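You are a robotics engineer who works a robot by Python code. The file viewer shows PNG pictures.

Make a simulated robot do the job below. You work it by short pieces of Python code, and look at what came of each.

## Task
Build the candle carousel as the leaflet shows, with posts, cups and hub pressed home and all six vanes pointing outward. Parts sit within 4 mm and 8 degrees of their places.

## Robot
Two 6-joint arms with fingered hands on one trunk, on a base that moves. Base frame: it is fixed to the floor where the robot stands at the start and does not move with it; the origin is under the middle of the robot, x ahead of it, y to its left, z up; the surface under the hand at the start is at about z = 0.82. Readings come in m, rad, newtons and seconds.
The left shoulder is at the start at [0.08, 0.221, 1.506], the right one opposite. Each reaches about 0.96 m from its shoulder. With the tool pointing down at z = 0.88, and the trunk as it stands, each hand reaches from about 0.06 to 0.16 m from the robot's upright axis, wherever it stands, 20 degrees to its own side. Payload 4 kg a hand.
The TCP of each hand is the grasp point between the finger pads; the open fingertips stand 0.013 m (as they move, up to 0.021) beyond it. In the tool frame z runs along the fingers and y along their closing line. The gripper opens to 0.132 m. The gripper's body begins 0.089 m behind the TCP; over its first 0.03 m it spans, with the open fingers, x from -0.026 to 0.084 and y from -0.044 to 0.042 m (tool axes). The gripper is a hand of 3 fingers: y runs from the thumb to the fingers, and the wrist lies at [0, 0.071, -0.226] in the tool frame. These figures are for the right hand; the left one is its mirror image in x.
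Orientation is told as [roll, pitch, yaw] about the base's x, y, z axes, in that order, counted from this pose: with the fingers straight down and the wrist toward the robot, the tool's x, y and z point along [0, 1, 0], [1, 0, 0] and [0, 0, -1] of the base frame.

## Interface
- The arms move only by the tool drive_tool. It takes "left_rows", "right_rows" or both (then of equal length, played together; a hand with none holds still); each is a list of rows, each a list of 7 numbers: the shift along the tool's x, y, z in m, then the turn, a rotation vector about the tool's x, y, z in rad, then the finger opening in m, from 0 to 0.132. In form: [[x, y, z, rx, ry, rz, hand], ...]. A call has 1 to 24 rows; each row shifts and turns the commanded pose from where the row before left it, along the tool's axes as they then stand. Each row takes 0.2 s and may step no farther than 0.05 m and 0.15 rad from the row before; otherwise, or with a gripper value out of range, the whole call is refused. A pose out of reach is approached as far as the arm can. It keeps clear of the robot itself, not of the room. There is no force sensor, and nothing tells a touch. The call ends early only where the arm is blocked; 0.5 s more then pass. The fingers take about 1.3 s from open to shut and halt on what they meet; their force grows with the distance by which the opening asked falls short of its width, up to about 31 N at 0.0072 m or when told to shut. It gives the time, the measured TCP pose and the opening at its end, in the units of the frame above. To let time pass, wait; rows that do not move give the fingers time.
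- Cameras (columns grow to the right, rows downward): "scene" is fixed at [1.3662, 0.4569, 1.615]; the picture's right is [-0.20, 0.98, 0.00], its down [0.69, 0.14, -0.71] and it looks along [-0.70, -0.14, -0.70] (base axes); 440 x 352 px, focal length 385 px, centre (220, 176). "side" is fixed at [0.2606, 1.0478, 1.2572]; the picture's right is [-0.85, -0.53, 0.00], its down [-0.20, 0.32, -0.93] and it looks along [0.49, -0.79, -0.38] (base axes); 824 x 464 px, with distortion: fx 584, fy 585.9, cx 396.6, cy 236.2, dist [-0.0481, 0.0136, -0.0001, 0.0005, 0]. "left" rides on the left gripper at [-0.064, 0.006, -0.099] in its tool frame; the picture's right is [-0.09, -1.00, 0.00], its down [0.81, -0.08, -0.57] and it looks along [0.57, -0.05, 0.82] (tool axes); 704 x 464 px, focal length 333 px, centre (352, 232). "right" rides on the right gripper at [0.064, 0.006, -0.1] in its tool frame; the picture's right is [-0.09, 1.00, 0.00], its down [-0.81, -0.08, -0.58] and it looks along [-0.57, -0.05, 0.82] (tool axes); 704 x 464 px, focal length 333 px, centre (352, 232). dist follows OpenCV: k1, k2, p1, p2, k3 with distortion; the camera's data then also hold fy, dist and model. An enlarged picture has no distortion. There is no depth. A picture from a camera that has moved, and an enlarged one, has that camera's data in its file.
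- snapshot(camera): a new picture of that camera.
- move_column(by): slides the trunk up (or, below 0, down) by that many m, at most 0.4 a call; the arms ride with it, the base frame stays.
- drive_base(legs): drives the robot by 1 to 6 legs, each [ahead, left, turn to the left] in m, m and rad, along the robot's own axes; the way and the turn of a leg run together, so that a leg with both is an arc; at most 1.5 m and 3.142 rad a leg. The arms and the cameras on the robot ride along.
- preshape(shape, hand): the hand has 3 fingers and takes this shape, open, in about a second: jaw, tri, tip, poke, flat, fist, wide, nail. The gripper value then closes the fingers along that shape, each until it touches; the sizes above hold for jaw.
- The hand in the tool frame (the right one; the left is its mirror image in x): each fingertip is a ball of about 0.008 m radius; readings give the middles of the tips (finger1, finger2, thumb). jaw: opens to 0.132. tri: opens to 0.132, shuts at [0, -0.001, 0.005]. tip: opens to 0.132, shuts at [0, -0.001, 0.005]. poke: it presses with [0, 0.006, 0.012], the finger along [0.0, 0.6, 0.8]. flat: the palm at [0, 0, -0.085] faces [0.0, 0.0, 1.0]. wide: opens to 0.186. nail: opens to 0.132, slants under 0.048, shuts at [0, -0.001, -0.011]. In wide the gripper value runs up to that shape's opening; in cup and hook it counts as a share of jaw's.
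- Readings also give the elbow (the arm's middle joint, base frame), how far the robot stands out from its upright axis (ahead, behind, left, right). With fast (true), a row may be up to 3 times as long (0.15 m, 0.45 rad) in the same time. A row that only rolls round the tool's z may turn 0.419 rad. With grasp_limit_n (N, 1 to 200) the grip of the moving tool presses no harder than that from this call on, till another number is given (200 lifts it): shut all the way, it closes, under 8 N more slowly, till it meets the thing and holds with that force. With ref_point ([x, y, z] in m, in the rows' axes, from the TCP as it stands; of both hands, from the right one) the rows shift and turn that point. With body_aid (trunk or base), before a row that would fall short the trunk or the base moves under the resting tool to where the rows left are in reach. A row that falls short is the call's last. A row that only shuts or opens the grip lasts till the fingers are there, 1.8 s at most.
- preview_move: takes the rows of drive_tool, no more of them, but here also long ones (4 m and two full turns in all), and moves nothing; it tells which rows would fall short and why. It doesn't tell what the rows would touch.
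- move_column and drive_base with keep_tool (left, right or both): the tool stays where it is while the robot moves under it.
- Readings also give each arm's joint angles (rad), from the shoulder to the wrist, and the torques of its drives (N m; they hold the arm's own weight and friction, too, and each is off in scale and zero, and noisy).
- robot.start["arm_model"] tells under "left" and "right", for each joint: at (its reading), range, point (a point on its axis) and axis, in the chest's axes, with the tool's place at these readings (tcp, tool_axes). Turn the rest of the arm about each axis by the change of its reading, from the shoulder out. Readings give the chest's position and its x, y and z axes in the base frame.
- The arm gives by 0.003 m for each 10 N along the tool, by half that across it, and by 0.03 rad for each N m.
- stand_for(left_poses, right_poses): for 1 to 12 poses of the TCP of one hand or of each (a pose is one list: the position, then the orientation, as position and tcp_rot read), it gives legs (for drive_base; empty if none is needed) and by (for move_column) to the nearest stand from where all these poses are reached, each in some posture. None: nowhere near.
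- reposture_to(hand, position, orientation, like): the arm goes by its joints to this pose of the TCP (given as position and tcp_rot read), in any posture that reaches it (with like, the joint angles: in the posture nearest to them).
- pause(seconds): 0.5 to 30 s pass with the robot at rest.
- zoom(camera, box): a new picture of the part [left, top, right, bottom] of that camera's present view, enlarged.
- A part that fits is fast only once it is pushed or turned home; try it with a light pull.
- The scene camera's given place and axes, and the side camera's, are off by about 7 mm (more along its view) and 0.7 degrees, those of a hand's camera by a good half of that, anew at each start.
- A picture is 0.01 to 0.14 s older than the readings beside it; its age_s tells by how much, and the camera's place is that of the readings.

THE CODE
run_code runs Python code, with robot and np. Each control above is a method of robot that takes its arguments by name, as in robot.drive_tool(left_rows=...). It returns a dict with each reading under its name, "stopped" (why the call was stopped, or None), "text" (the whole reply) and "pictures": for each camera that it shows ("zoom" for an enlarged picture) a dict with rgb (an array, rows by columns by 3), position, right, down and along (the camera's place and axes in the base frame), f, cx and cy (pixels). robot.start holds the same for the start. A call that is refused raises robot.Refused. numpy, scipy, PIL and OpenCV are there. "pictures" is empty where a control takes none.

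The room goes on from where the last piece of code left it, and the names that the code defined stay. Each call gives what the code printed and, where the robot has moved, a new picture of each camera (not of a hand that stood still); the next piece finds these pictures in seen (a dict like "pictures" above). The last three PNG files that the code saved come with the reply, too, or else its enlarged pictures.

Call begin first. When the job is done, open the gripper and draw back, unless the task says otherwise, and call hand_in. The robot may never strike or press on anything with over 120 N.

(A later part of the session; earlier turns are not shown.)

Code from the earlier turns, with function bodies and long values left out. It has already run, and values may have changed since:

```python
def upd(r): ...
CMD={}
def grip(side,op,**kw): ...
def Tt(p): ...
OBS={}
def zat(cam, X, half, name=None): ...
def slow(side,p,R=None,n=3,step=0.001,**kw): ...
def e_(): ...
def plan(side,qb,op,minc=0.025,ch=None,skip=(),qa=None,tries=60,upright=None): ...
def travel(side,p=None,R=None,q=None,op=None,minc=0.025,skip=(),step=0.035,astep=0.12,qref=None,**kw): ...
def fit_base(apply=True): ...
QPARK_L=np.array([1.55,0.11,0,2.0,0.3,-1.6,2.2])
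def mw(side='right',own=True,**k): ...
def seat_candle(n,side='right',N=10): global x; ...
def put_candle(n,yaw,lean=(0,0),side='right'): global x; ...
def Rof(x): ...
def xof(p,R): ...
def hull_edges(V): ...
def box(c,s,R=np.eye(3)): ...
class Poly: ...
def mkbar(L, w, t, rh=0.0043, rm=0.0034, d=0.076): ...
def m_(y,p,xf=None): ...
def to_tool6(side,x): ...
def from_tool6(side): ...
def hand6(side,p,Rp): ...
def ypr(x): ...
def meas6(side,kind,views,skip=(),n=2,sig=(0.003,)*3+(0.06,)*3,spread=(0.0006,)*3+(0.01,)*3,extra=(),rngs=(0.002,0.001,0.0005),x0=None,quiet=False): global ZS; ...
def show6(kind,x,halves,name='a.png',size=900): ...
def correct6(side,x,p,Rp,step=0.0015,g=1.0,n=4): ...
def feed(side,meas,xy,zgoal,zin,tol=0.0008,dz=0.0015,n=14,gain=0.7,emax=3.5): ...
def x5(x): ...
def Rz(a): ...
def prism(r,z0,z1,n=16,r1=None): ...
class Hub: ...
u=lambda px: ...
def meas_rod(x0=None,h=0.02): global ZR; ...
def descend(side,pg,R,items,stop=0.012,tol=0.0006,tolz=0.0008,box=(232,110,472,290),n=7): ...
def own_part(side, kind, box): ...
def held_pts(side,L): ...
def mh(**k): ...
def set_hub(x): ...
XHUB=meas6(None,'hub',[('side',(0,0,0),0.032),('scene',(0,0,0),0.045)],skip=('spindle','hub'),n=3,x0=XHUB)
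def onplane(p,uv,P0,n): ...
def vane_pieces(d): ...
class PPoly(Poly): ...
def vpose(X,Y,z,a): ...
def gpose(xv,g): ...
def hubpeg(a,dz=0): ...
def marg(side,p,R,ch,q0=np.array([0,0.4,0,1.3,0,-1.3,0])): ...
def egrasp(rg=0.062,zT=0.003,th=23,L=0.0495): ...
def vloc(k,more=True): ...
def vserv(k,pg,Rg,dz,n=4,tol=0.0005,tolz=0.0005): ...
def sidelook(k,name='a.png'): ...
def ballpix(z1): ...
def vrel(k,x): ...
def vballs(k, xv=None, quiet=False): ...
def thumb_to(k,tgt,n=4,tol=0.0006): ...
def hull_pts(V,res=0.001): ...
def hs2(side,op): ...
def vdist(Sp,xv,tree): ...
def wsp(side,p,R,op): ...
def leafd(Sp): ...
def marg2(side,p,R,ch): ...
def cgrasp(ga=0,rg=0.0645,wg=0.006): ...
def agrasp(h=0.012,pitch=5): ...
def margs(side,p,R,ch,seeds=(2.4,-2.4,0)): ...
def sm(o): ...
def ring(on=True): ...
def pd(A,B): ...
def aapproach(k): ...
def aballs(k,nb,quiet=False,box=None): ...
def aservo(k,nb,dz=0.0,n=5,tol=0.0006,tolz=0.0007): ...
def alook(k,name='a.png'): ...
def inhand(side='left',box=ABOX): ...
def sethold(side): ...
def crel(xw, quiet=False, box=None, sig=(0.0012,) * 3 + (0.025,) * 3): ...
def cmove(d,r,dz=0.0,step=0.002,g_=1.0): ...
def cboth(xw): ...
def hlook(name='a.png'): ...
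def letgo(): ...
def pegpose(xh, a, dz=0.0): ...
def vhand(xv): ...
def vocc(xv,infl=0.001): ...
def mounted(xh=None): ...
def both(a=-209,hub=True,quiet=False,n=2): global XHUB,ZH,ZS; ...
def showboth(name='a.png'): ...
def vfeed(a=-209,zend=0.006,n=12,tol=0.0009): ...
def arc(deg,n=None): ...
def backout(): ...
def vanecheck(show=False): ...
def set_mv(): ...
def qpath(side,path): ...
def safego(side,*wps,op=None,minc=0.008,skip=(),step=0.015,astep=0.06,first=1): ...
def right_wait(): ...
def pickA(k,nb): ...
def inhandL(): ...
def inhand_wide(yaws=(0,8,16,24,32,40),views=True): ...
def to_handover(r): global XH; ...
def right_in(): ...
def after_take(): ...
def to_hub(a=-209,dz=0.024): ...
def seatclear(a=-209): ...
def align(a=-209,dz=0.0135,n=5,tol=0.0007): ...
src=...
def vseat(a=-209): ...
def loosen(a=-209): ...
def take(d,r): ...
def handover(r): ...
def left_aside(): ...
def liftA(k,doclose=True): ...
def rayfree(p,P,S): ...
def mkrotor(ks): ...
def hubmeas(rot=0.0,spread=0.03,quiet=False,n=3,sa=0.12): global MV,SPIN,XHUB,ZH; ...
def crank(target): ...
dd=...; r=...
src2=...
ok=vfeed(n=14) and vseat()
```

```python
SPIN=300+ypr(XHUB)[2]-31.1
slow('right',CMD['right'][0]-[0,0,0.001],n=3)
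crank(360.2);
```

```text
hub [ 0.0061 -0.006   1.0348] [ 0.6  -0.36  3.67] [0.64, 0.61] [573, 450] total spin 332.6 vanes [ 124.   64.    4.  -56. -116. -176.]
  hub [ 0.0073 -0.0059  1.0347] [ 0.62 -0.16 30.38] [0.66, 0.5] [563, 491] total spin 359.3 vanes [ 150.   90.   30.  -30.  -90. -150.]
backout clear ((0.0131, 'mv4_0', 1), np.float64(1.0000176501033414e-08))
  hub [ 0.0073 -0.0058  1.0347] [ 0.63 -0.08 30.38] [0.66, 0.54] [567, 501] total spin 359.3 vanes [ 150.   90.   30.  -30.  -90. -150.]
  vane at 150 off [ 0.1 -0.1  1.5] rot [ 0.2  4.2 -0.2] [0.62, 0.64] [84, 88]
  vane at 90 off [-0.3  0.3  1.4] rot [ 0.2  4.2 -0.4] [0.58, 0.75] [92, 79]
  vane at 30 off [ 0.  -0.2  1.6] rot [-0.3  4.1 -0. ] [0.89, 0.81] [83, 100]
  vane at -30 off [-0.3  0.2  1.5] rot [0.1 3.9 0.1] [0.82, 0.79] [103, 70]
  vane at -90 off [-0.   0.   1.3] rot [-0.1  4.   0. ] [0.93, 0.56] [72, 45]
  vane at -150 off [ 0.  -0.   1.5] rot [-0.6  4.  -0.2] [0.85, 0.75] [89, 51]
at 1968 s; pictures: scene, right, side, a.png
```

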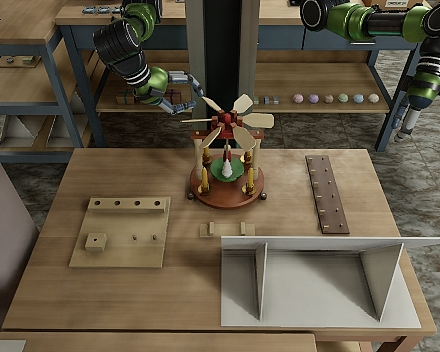

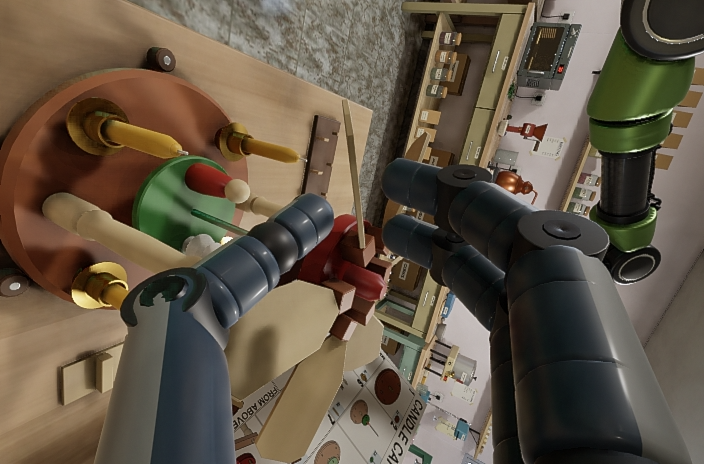

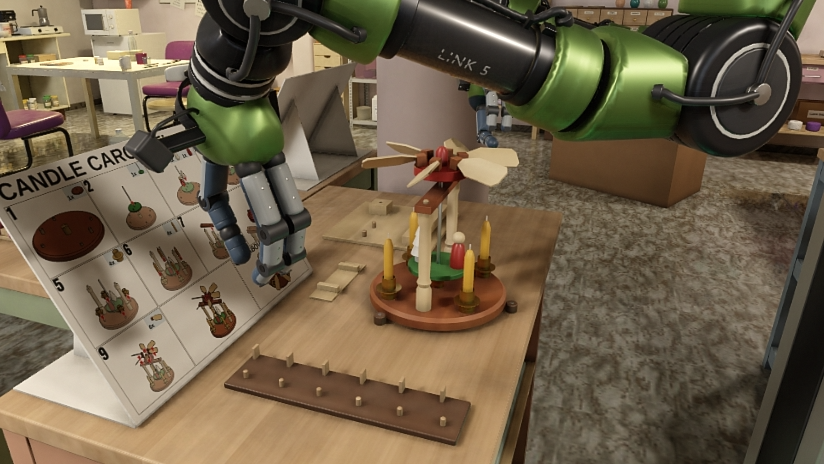

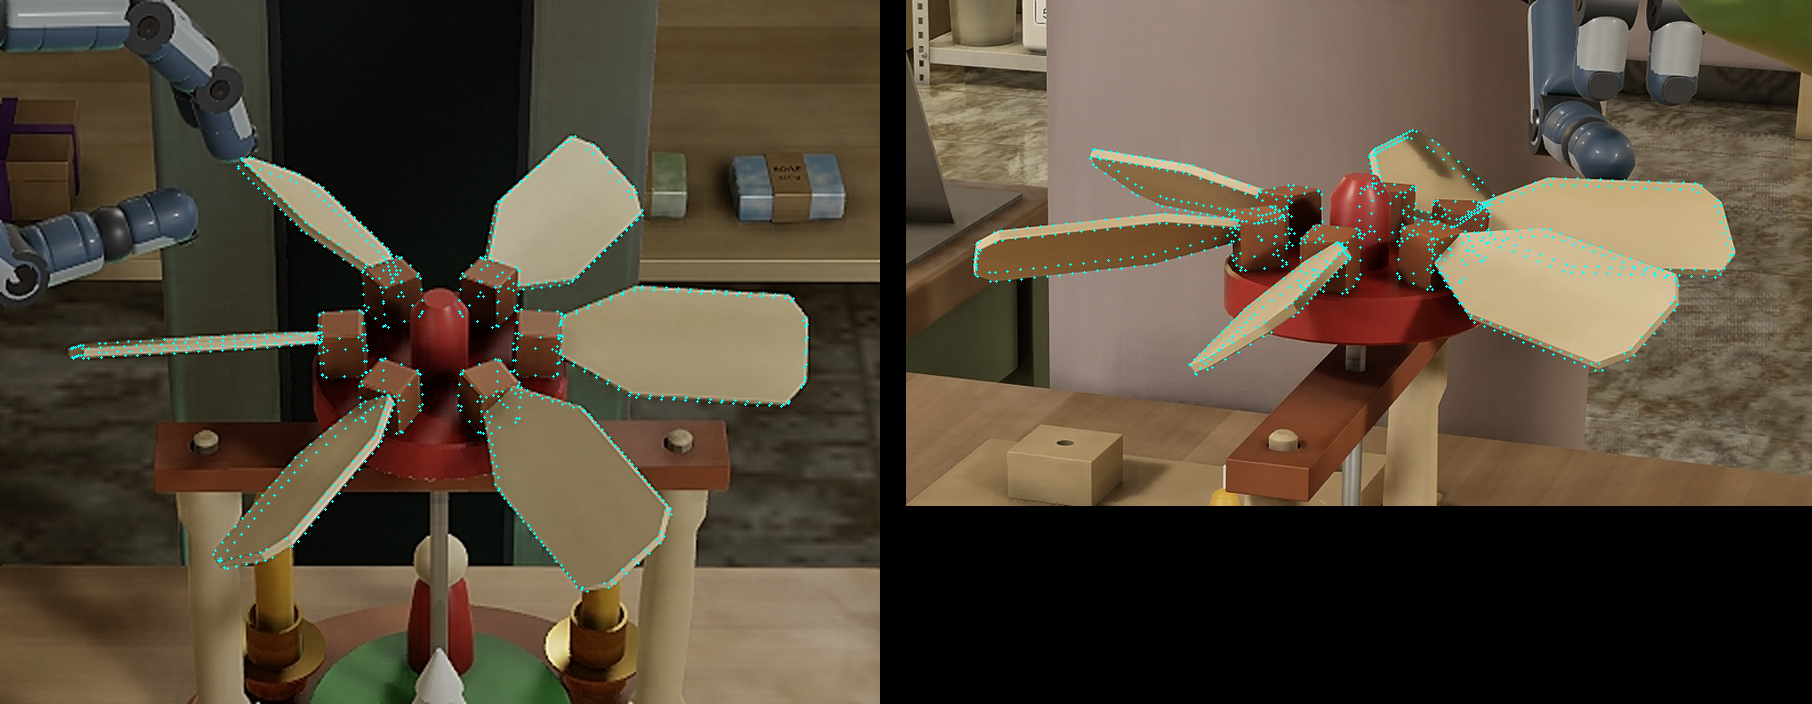

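```python
r = right_wait()
print(r if not isinstance(r, dict) else r.get('text'))
```

```text
right clear 0.028 mv5_3
None
at 1971 s; pictures: scene, right, side
```

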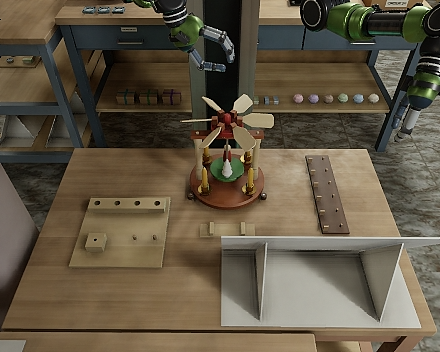

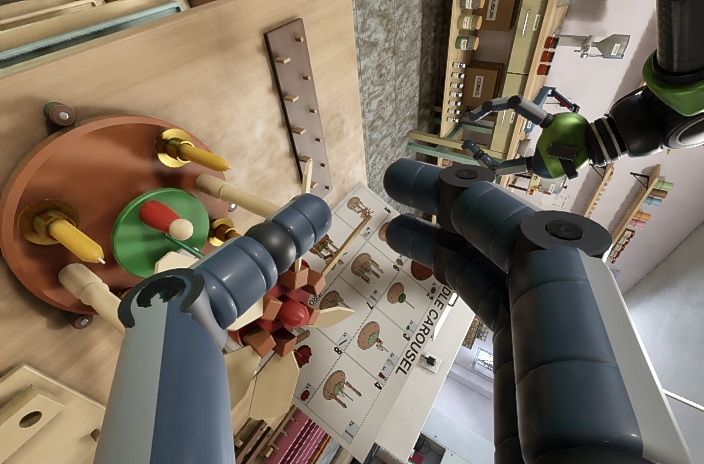

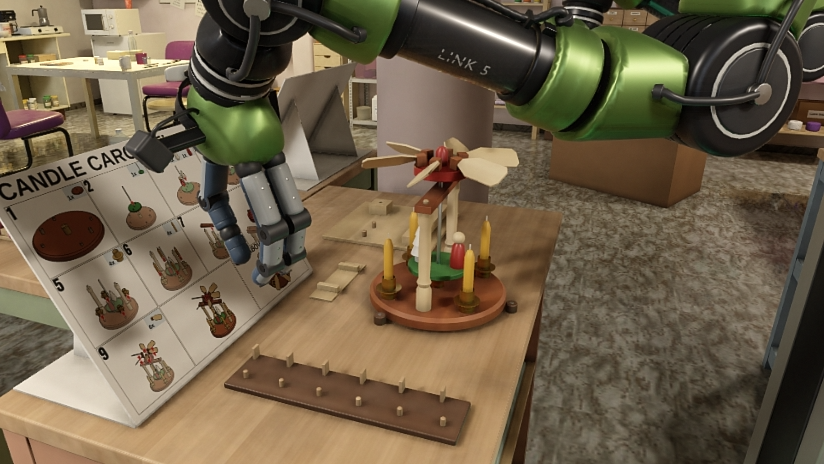

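```python
for q in ([0.2,-0.05,0,2.15,-0.2,-1.6,-1.8],[1.3,-0.1,0,2.2,-0.3,-1.6,-2.1]):
    r=travel('right',q=np.array(q),minc=0.04)
print(CMD['right'][0], Tt(CMD['right'][0]))
```

```text
travel 1 clear 0.044 mv5_3
right at [0.7347 0.0519 1.1154] err mm/deg [1.84 3.33 1.17] [0.13 0.38 0.28] open 0.0216
travel 1 clear 0.124 pillar
right at [ 0.4912 -0.3298  1.1012] err mm/deg [3.17 4.09 1.53] [0.13 0.19 0.1 ] open 0.0216
[ 0.488  -0.3339  1.0997] [-0.2543 -0.618   1.0997]
at 1978 s; pictures: scene, right, side
```

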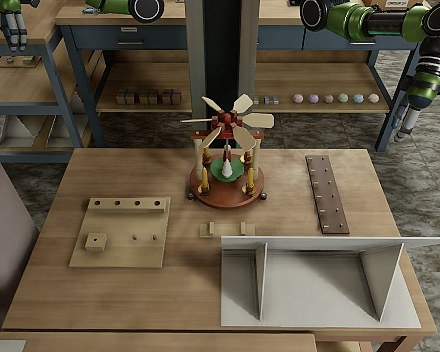

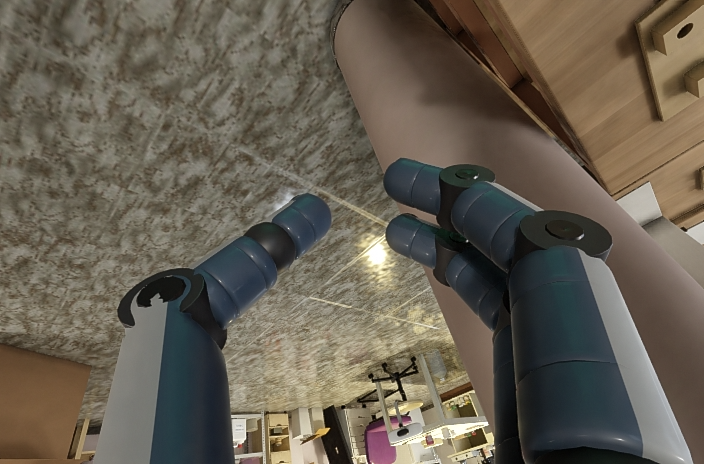

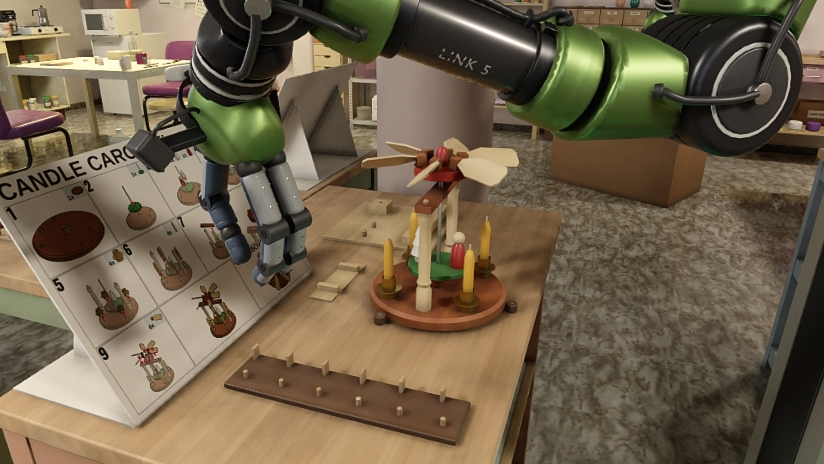

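```python
print([o[0] if isinstance(o,(tuple,list)) else o for o in OBS][:80] if not isinstance(OBS,dict) else list(OBS.keys()))
qs,b=plan('left',np.array(QPARK_L),0.03,0.04)
print(len(qs),b)
for q in qs: print(np.round(q,2))
```

```text
['leaf0', 'leaf1', 'leaf2', 'leaf3', 'leaf4', 'leaf5', 'leaf6', 'leaf7', 'leaf8', 'leaf9', 'leaf10', 'leaf11', 'leaf12', 'leaf13', 'leaf14', 'leaf15', 'leafback', 'pillar', 'bush', 'holder', 'tree', 'fig', 'postL', 'postR', 'cupcNR', 'cupcNR_d0', 'cupcNR_d1', 'cupcNR_d2', 'cupcNR_d3', 'cupcNR_d4', 'cupcNR_d5', 'cupcFR', 'cupcFR_d0', 'cupcFR_d1', 'cupcFR_d2', 'cupcFR_d3', 'cupcFR_d4', 'cupcFR_d5', 'cupcFL', 'cupcFL_d0', 'cupcFL_d1', 'cupcFL_d2', 'cupcFL_d3', 'cupcFL_d4', 'cupcFL_d5', 'cupcNL', 'cupcNL_d0', 'cupcNL_d1', 'cupcNL_d2', 'cupcNL_d3', 'cupcNL_d4', 'cupcNL_d5', 'cancFL', 'cancNL', 'cancNR', 'cancFR', 'bar0', 'bar1', 'spindle', 'spindle_d0', 'spindle_d1', 'spindle_d2', 'spindle_d3', 'spindle_d4', 'spindle_d5', 'spindle_d6', 'spindle_d7', 'spindle_d8', 'spindle_d9', 'hubd0', 'hubd1', 'hubd2', 'hubd3', 'hubd4', 'hubd5', 'hubd6', 'hubd7', 'hubd8', 'hubd9', 'hubd10', 'hubd11', 'hubk', 'hubp0', 'hubp1', 'hubp2', 'hubp3', 'hubp4', 'hubp5', 'sidecam', 'mv0b', 'mv0_0', 'mv0_1', 'mv0_2', 'mv0_3', 'mv1b', 'mv1_0', 'mv1_1', 'mv1_2', 'mv1_3', 'mv2b', 'mv2_0', 'mv2_1', 'mv2_2', 'mv2_3', 'mv3b', 'mv3_0', 'mv3_1', 'mv3_2', 'mv3_3', 'mv4b', 'mv4_0', 'mv4_1', 'mv4_2', 'mv4_3', 'mv5b', 'mv5_0', 'mv5_1', 'mv5_2', 'mv5_3']
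2 (0.04741379056663038, 'sidecam')
[ 0.88 -0.09  0.    2.1   0.56 -1.48  2.22]
[ 1.55  0.11  0.    2.    0.3  -1.6   2.2 ]
at 1978 s; pictures: none, as the robot has not moved
```

```python
r=travel('left',q=np.array(QPARK_L),minc=0.04)
grip('left',0.06); grip('right',0.06)
robot.pause(seconds=3)
try:
    print(fit_base())
except Exception as e:
    print('fit_base',e)
hubmeas(0)
o=vanecheck(True)
c=XHUB[:3].copy(); c[2]=0.94
from PIL import Image
Image.fromarray(zat('side',c,0.15)['rgb']).save('b.png')
Image.fromarray(zat('scene',c,0.15)['rgb']).save('c.png')
```

```text
travel 2 clear 0.047 sidecam
left at [0.1404 0.8927 1.1091] err mm/deg [ 5.91  2.26 -0.5 ] [-0.18  0.15 -0.29] open 0.029
left at [0.141  0.8941 1.1094] err mm/deg [ 6.51  3.66 -0.2 ] [-0.18  0.15 -0.29] open 0.0594
right at [ 0.4902 -0.3292  1.1011] err mm/deg [2.17 4.69 1.43] [-0.04  0.36  0.05] open 0.0595
base moved mm [-0.02 -0.02] deg 0.0 [0.52, 0.82] [196, 253]
[-0. -0.  0.]
  hub [ 0.0073 -0.0058  1.0347] [ 0.63 -0.08 30.39] [0.65, 0.55] [575, 501] total spin 359.3 vanes [ 150.   90.   30.  -30.  -90. -150.]
  vane at 150 off [ 0.  -0.   1.5] rot [ 0.4  4.2 -0.2] [0.65, 0.63] [85, 90]
  vane at 90 off [-0.4  0.3  1.4] rot [ 0.2  4.2 -0.4] [0.6, 0.72] [92, 79]
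  vane at 30 off [ 0.  -0.3  1.5] rot [-0.3  4.  -0. ] [0.93, 0.78] [80, 100]
  vane at -30 off [-0.2  0.1  1.5] rot [0.1 3.9 0. ] [0.86, 0.77] [103, 69]
  vane at -90 off [0.  0.1 1.3] rot [-0.1  3.9 -0.1] [0.9, 0.69] [71, 45]
  vane at -150 off [0.  0.  1.5] rot [-0.6  4.  -0.2] [0.88, 0.76] [92, 51]
at 1987 s; pictures: scene, right, left, side, a.png, b.png, c.png
```

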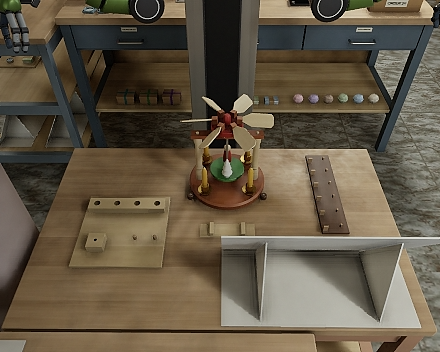

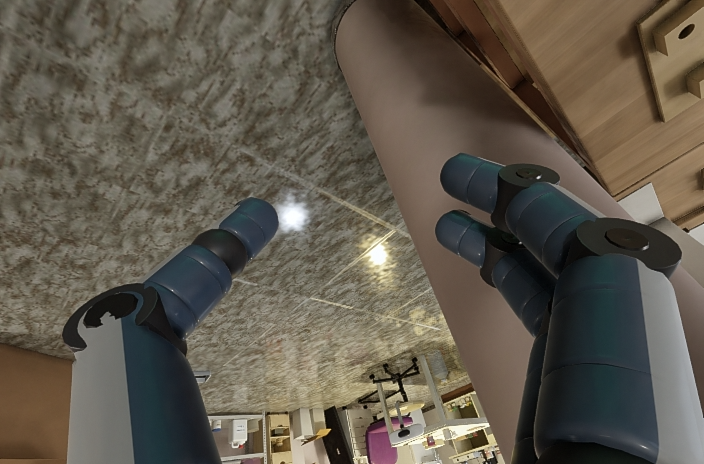

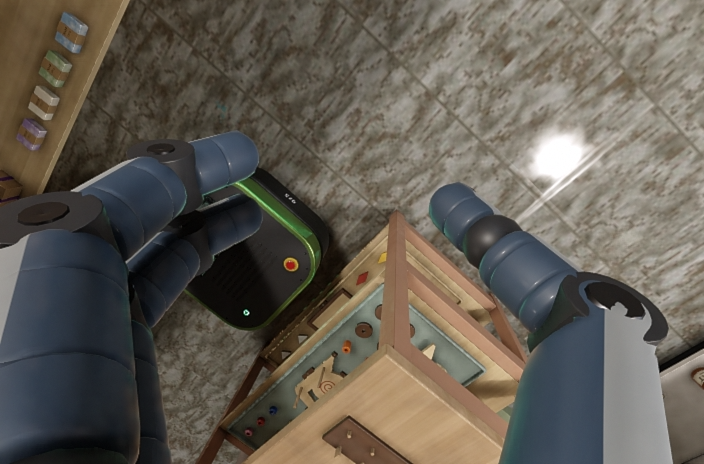

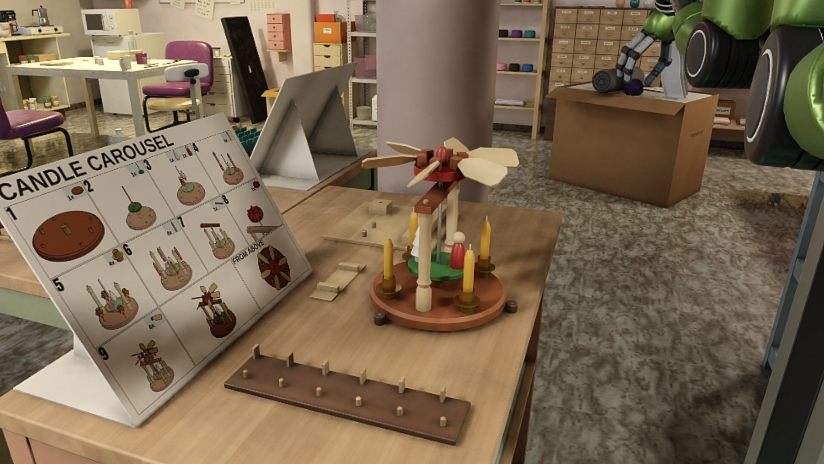

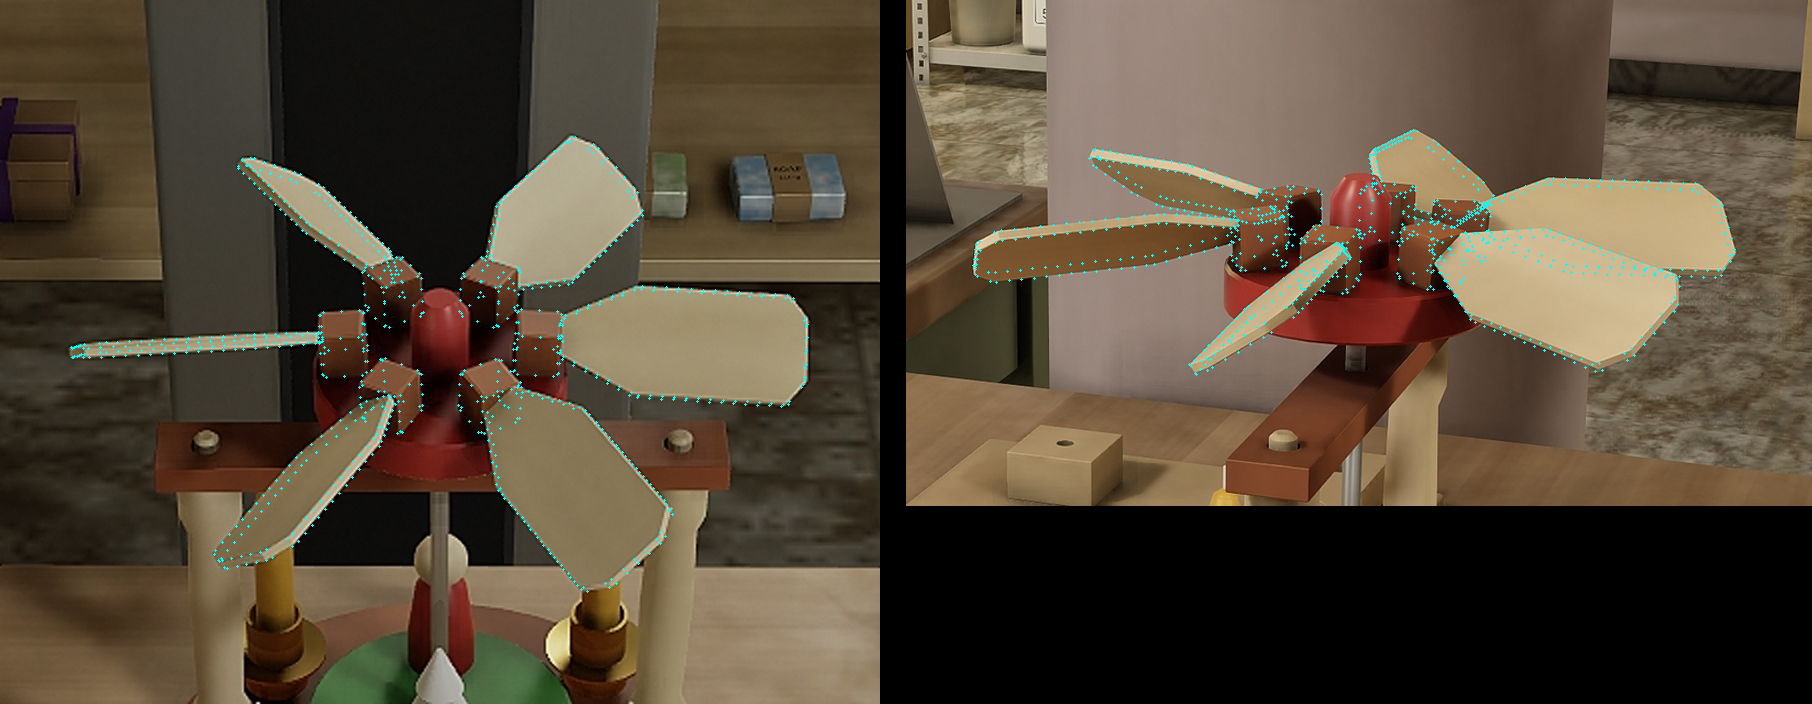

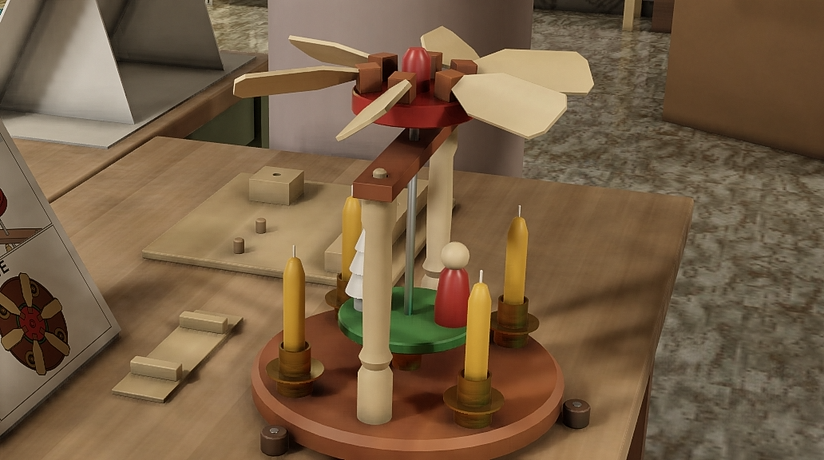

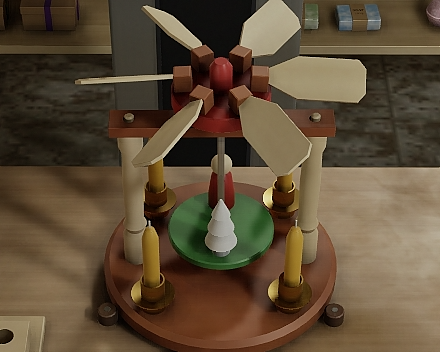

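```python
z=robot.zoom(camera='side',box=[0,110,330,430])['pictures']['zoom']['rgb']
Image.fromarray(z).resize((z.shape[1]*2,z.shape[0]*2),Image.LANCZOS).save('a.png')
z=robot.zoom(camera='side',box=[170,225,320,350])['pictures']['zoom']['rgb']
Image.fromarray(z).resize((z.shape[1]*2,z.shape[0]*2),Image.LANCZOS).save('b.png')
```

```text
at 1987 s; pictures: a.png, b.png
```

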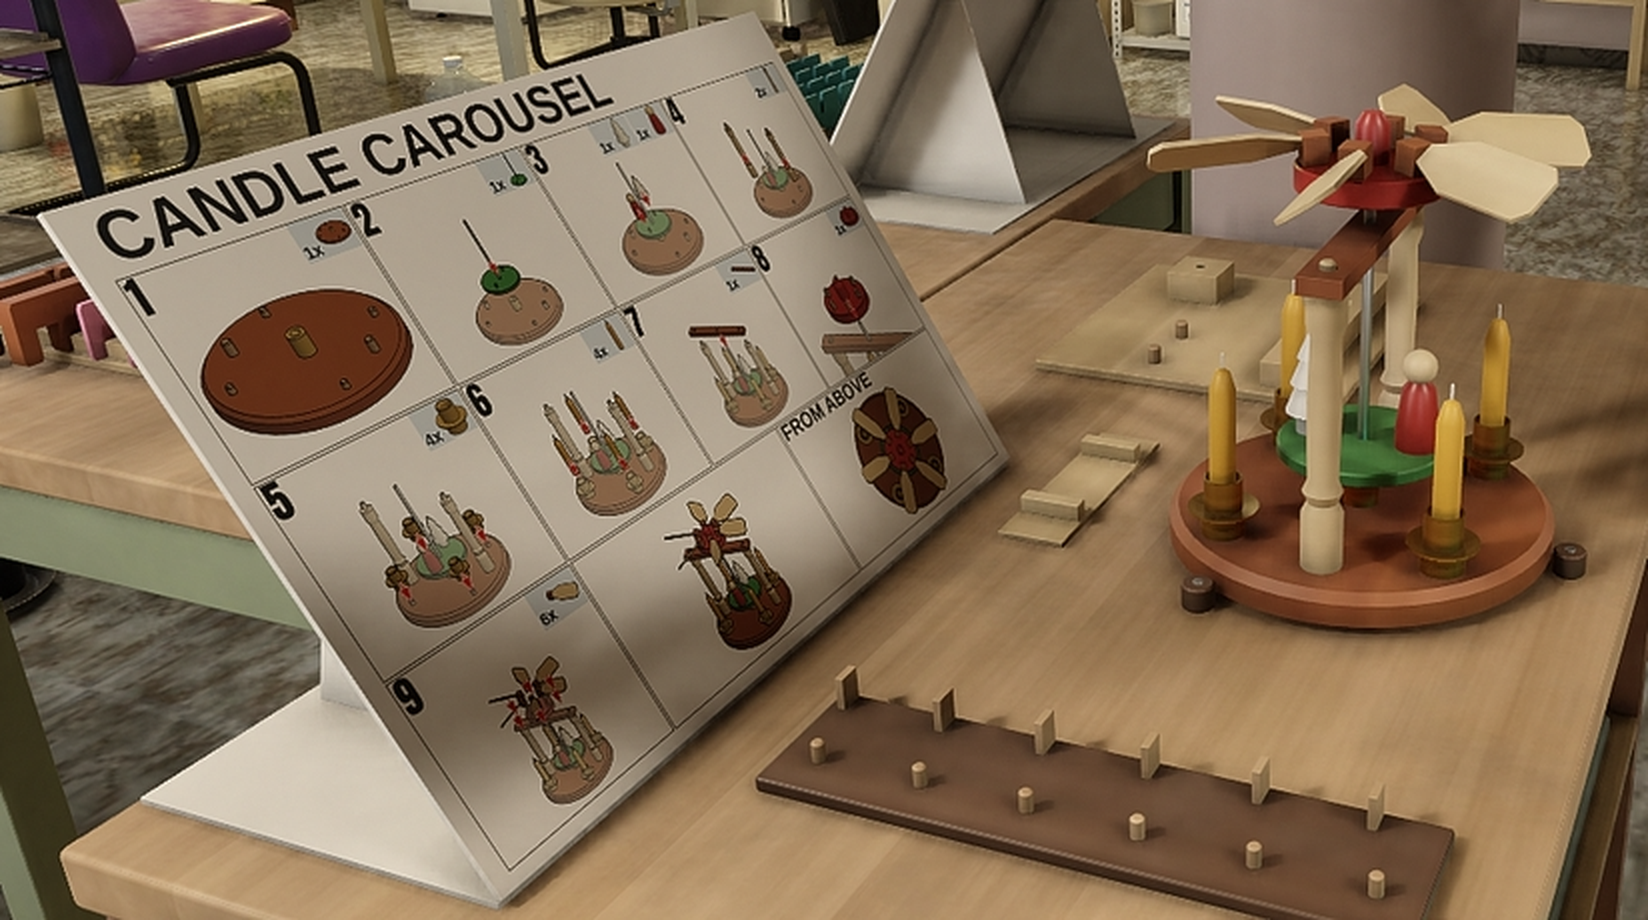

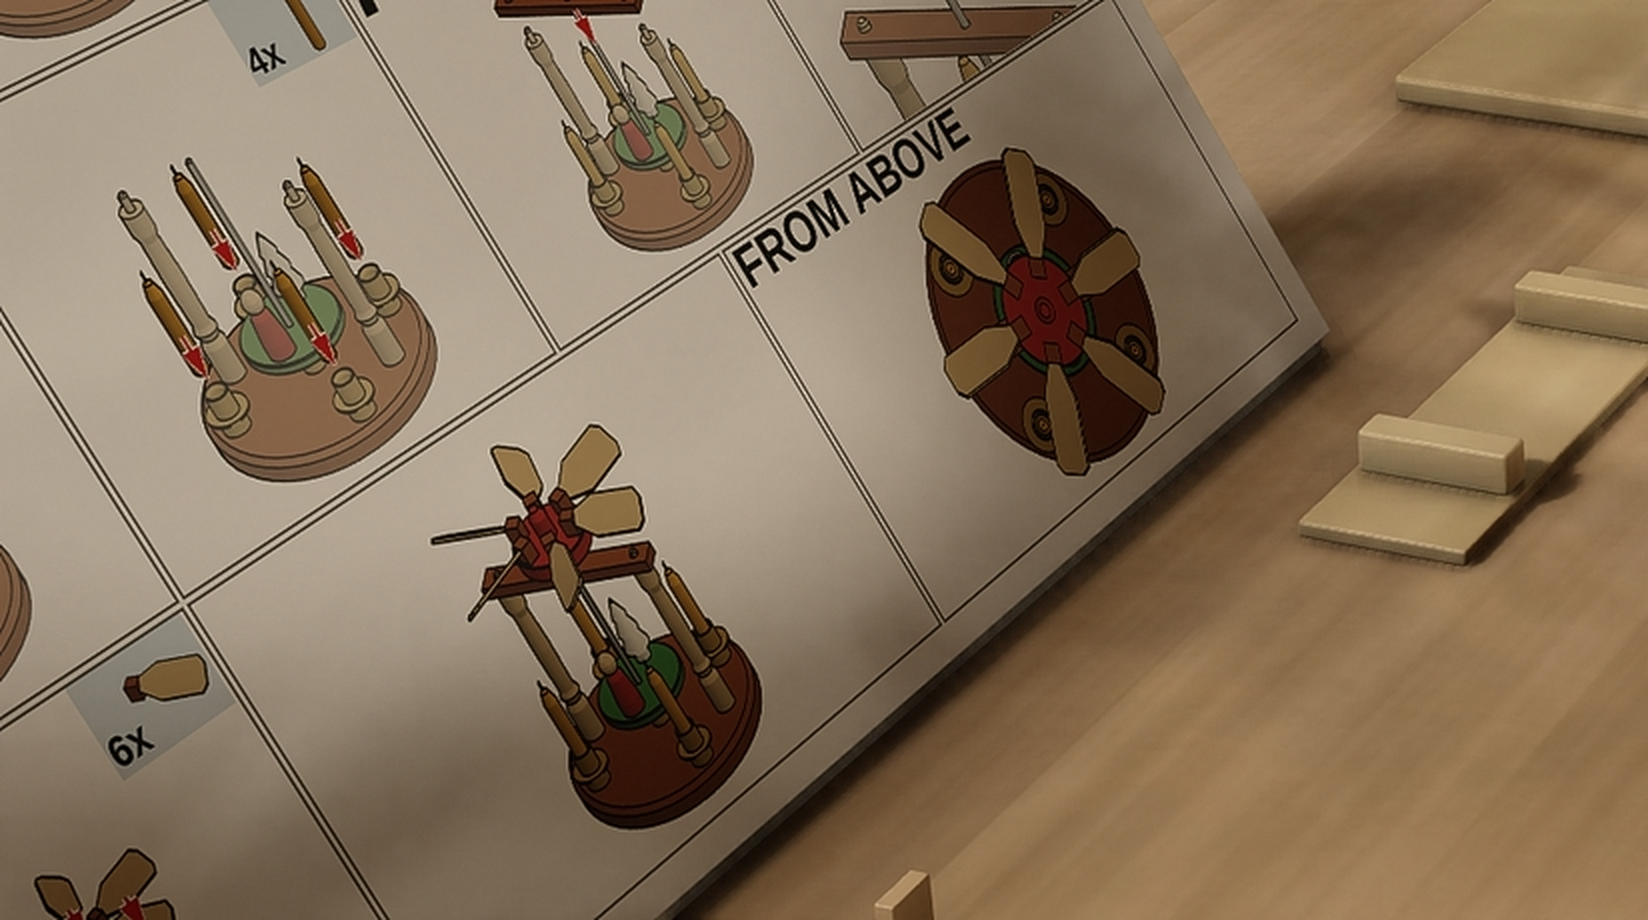

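Request:
hand_in()

```text
Handed in.
```

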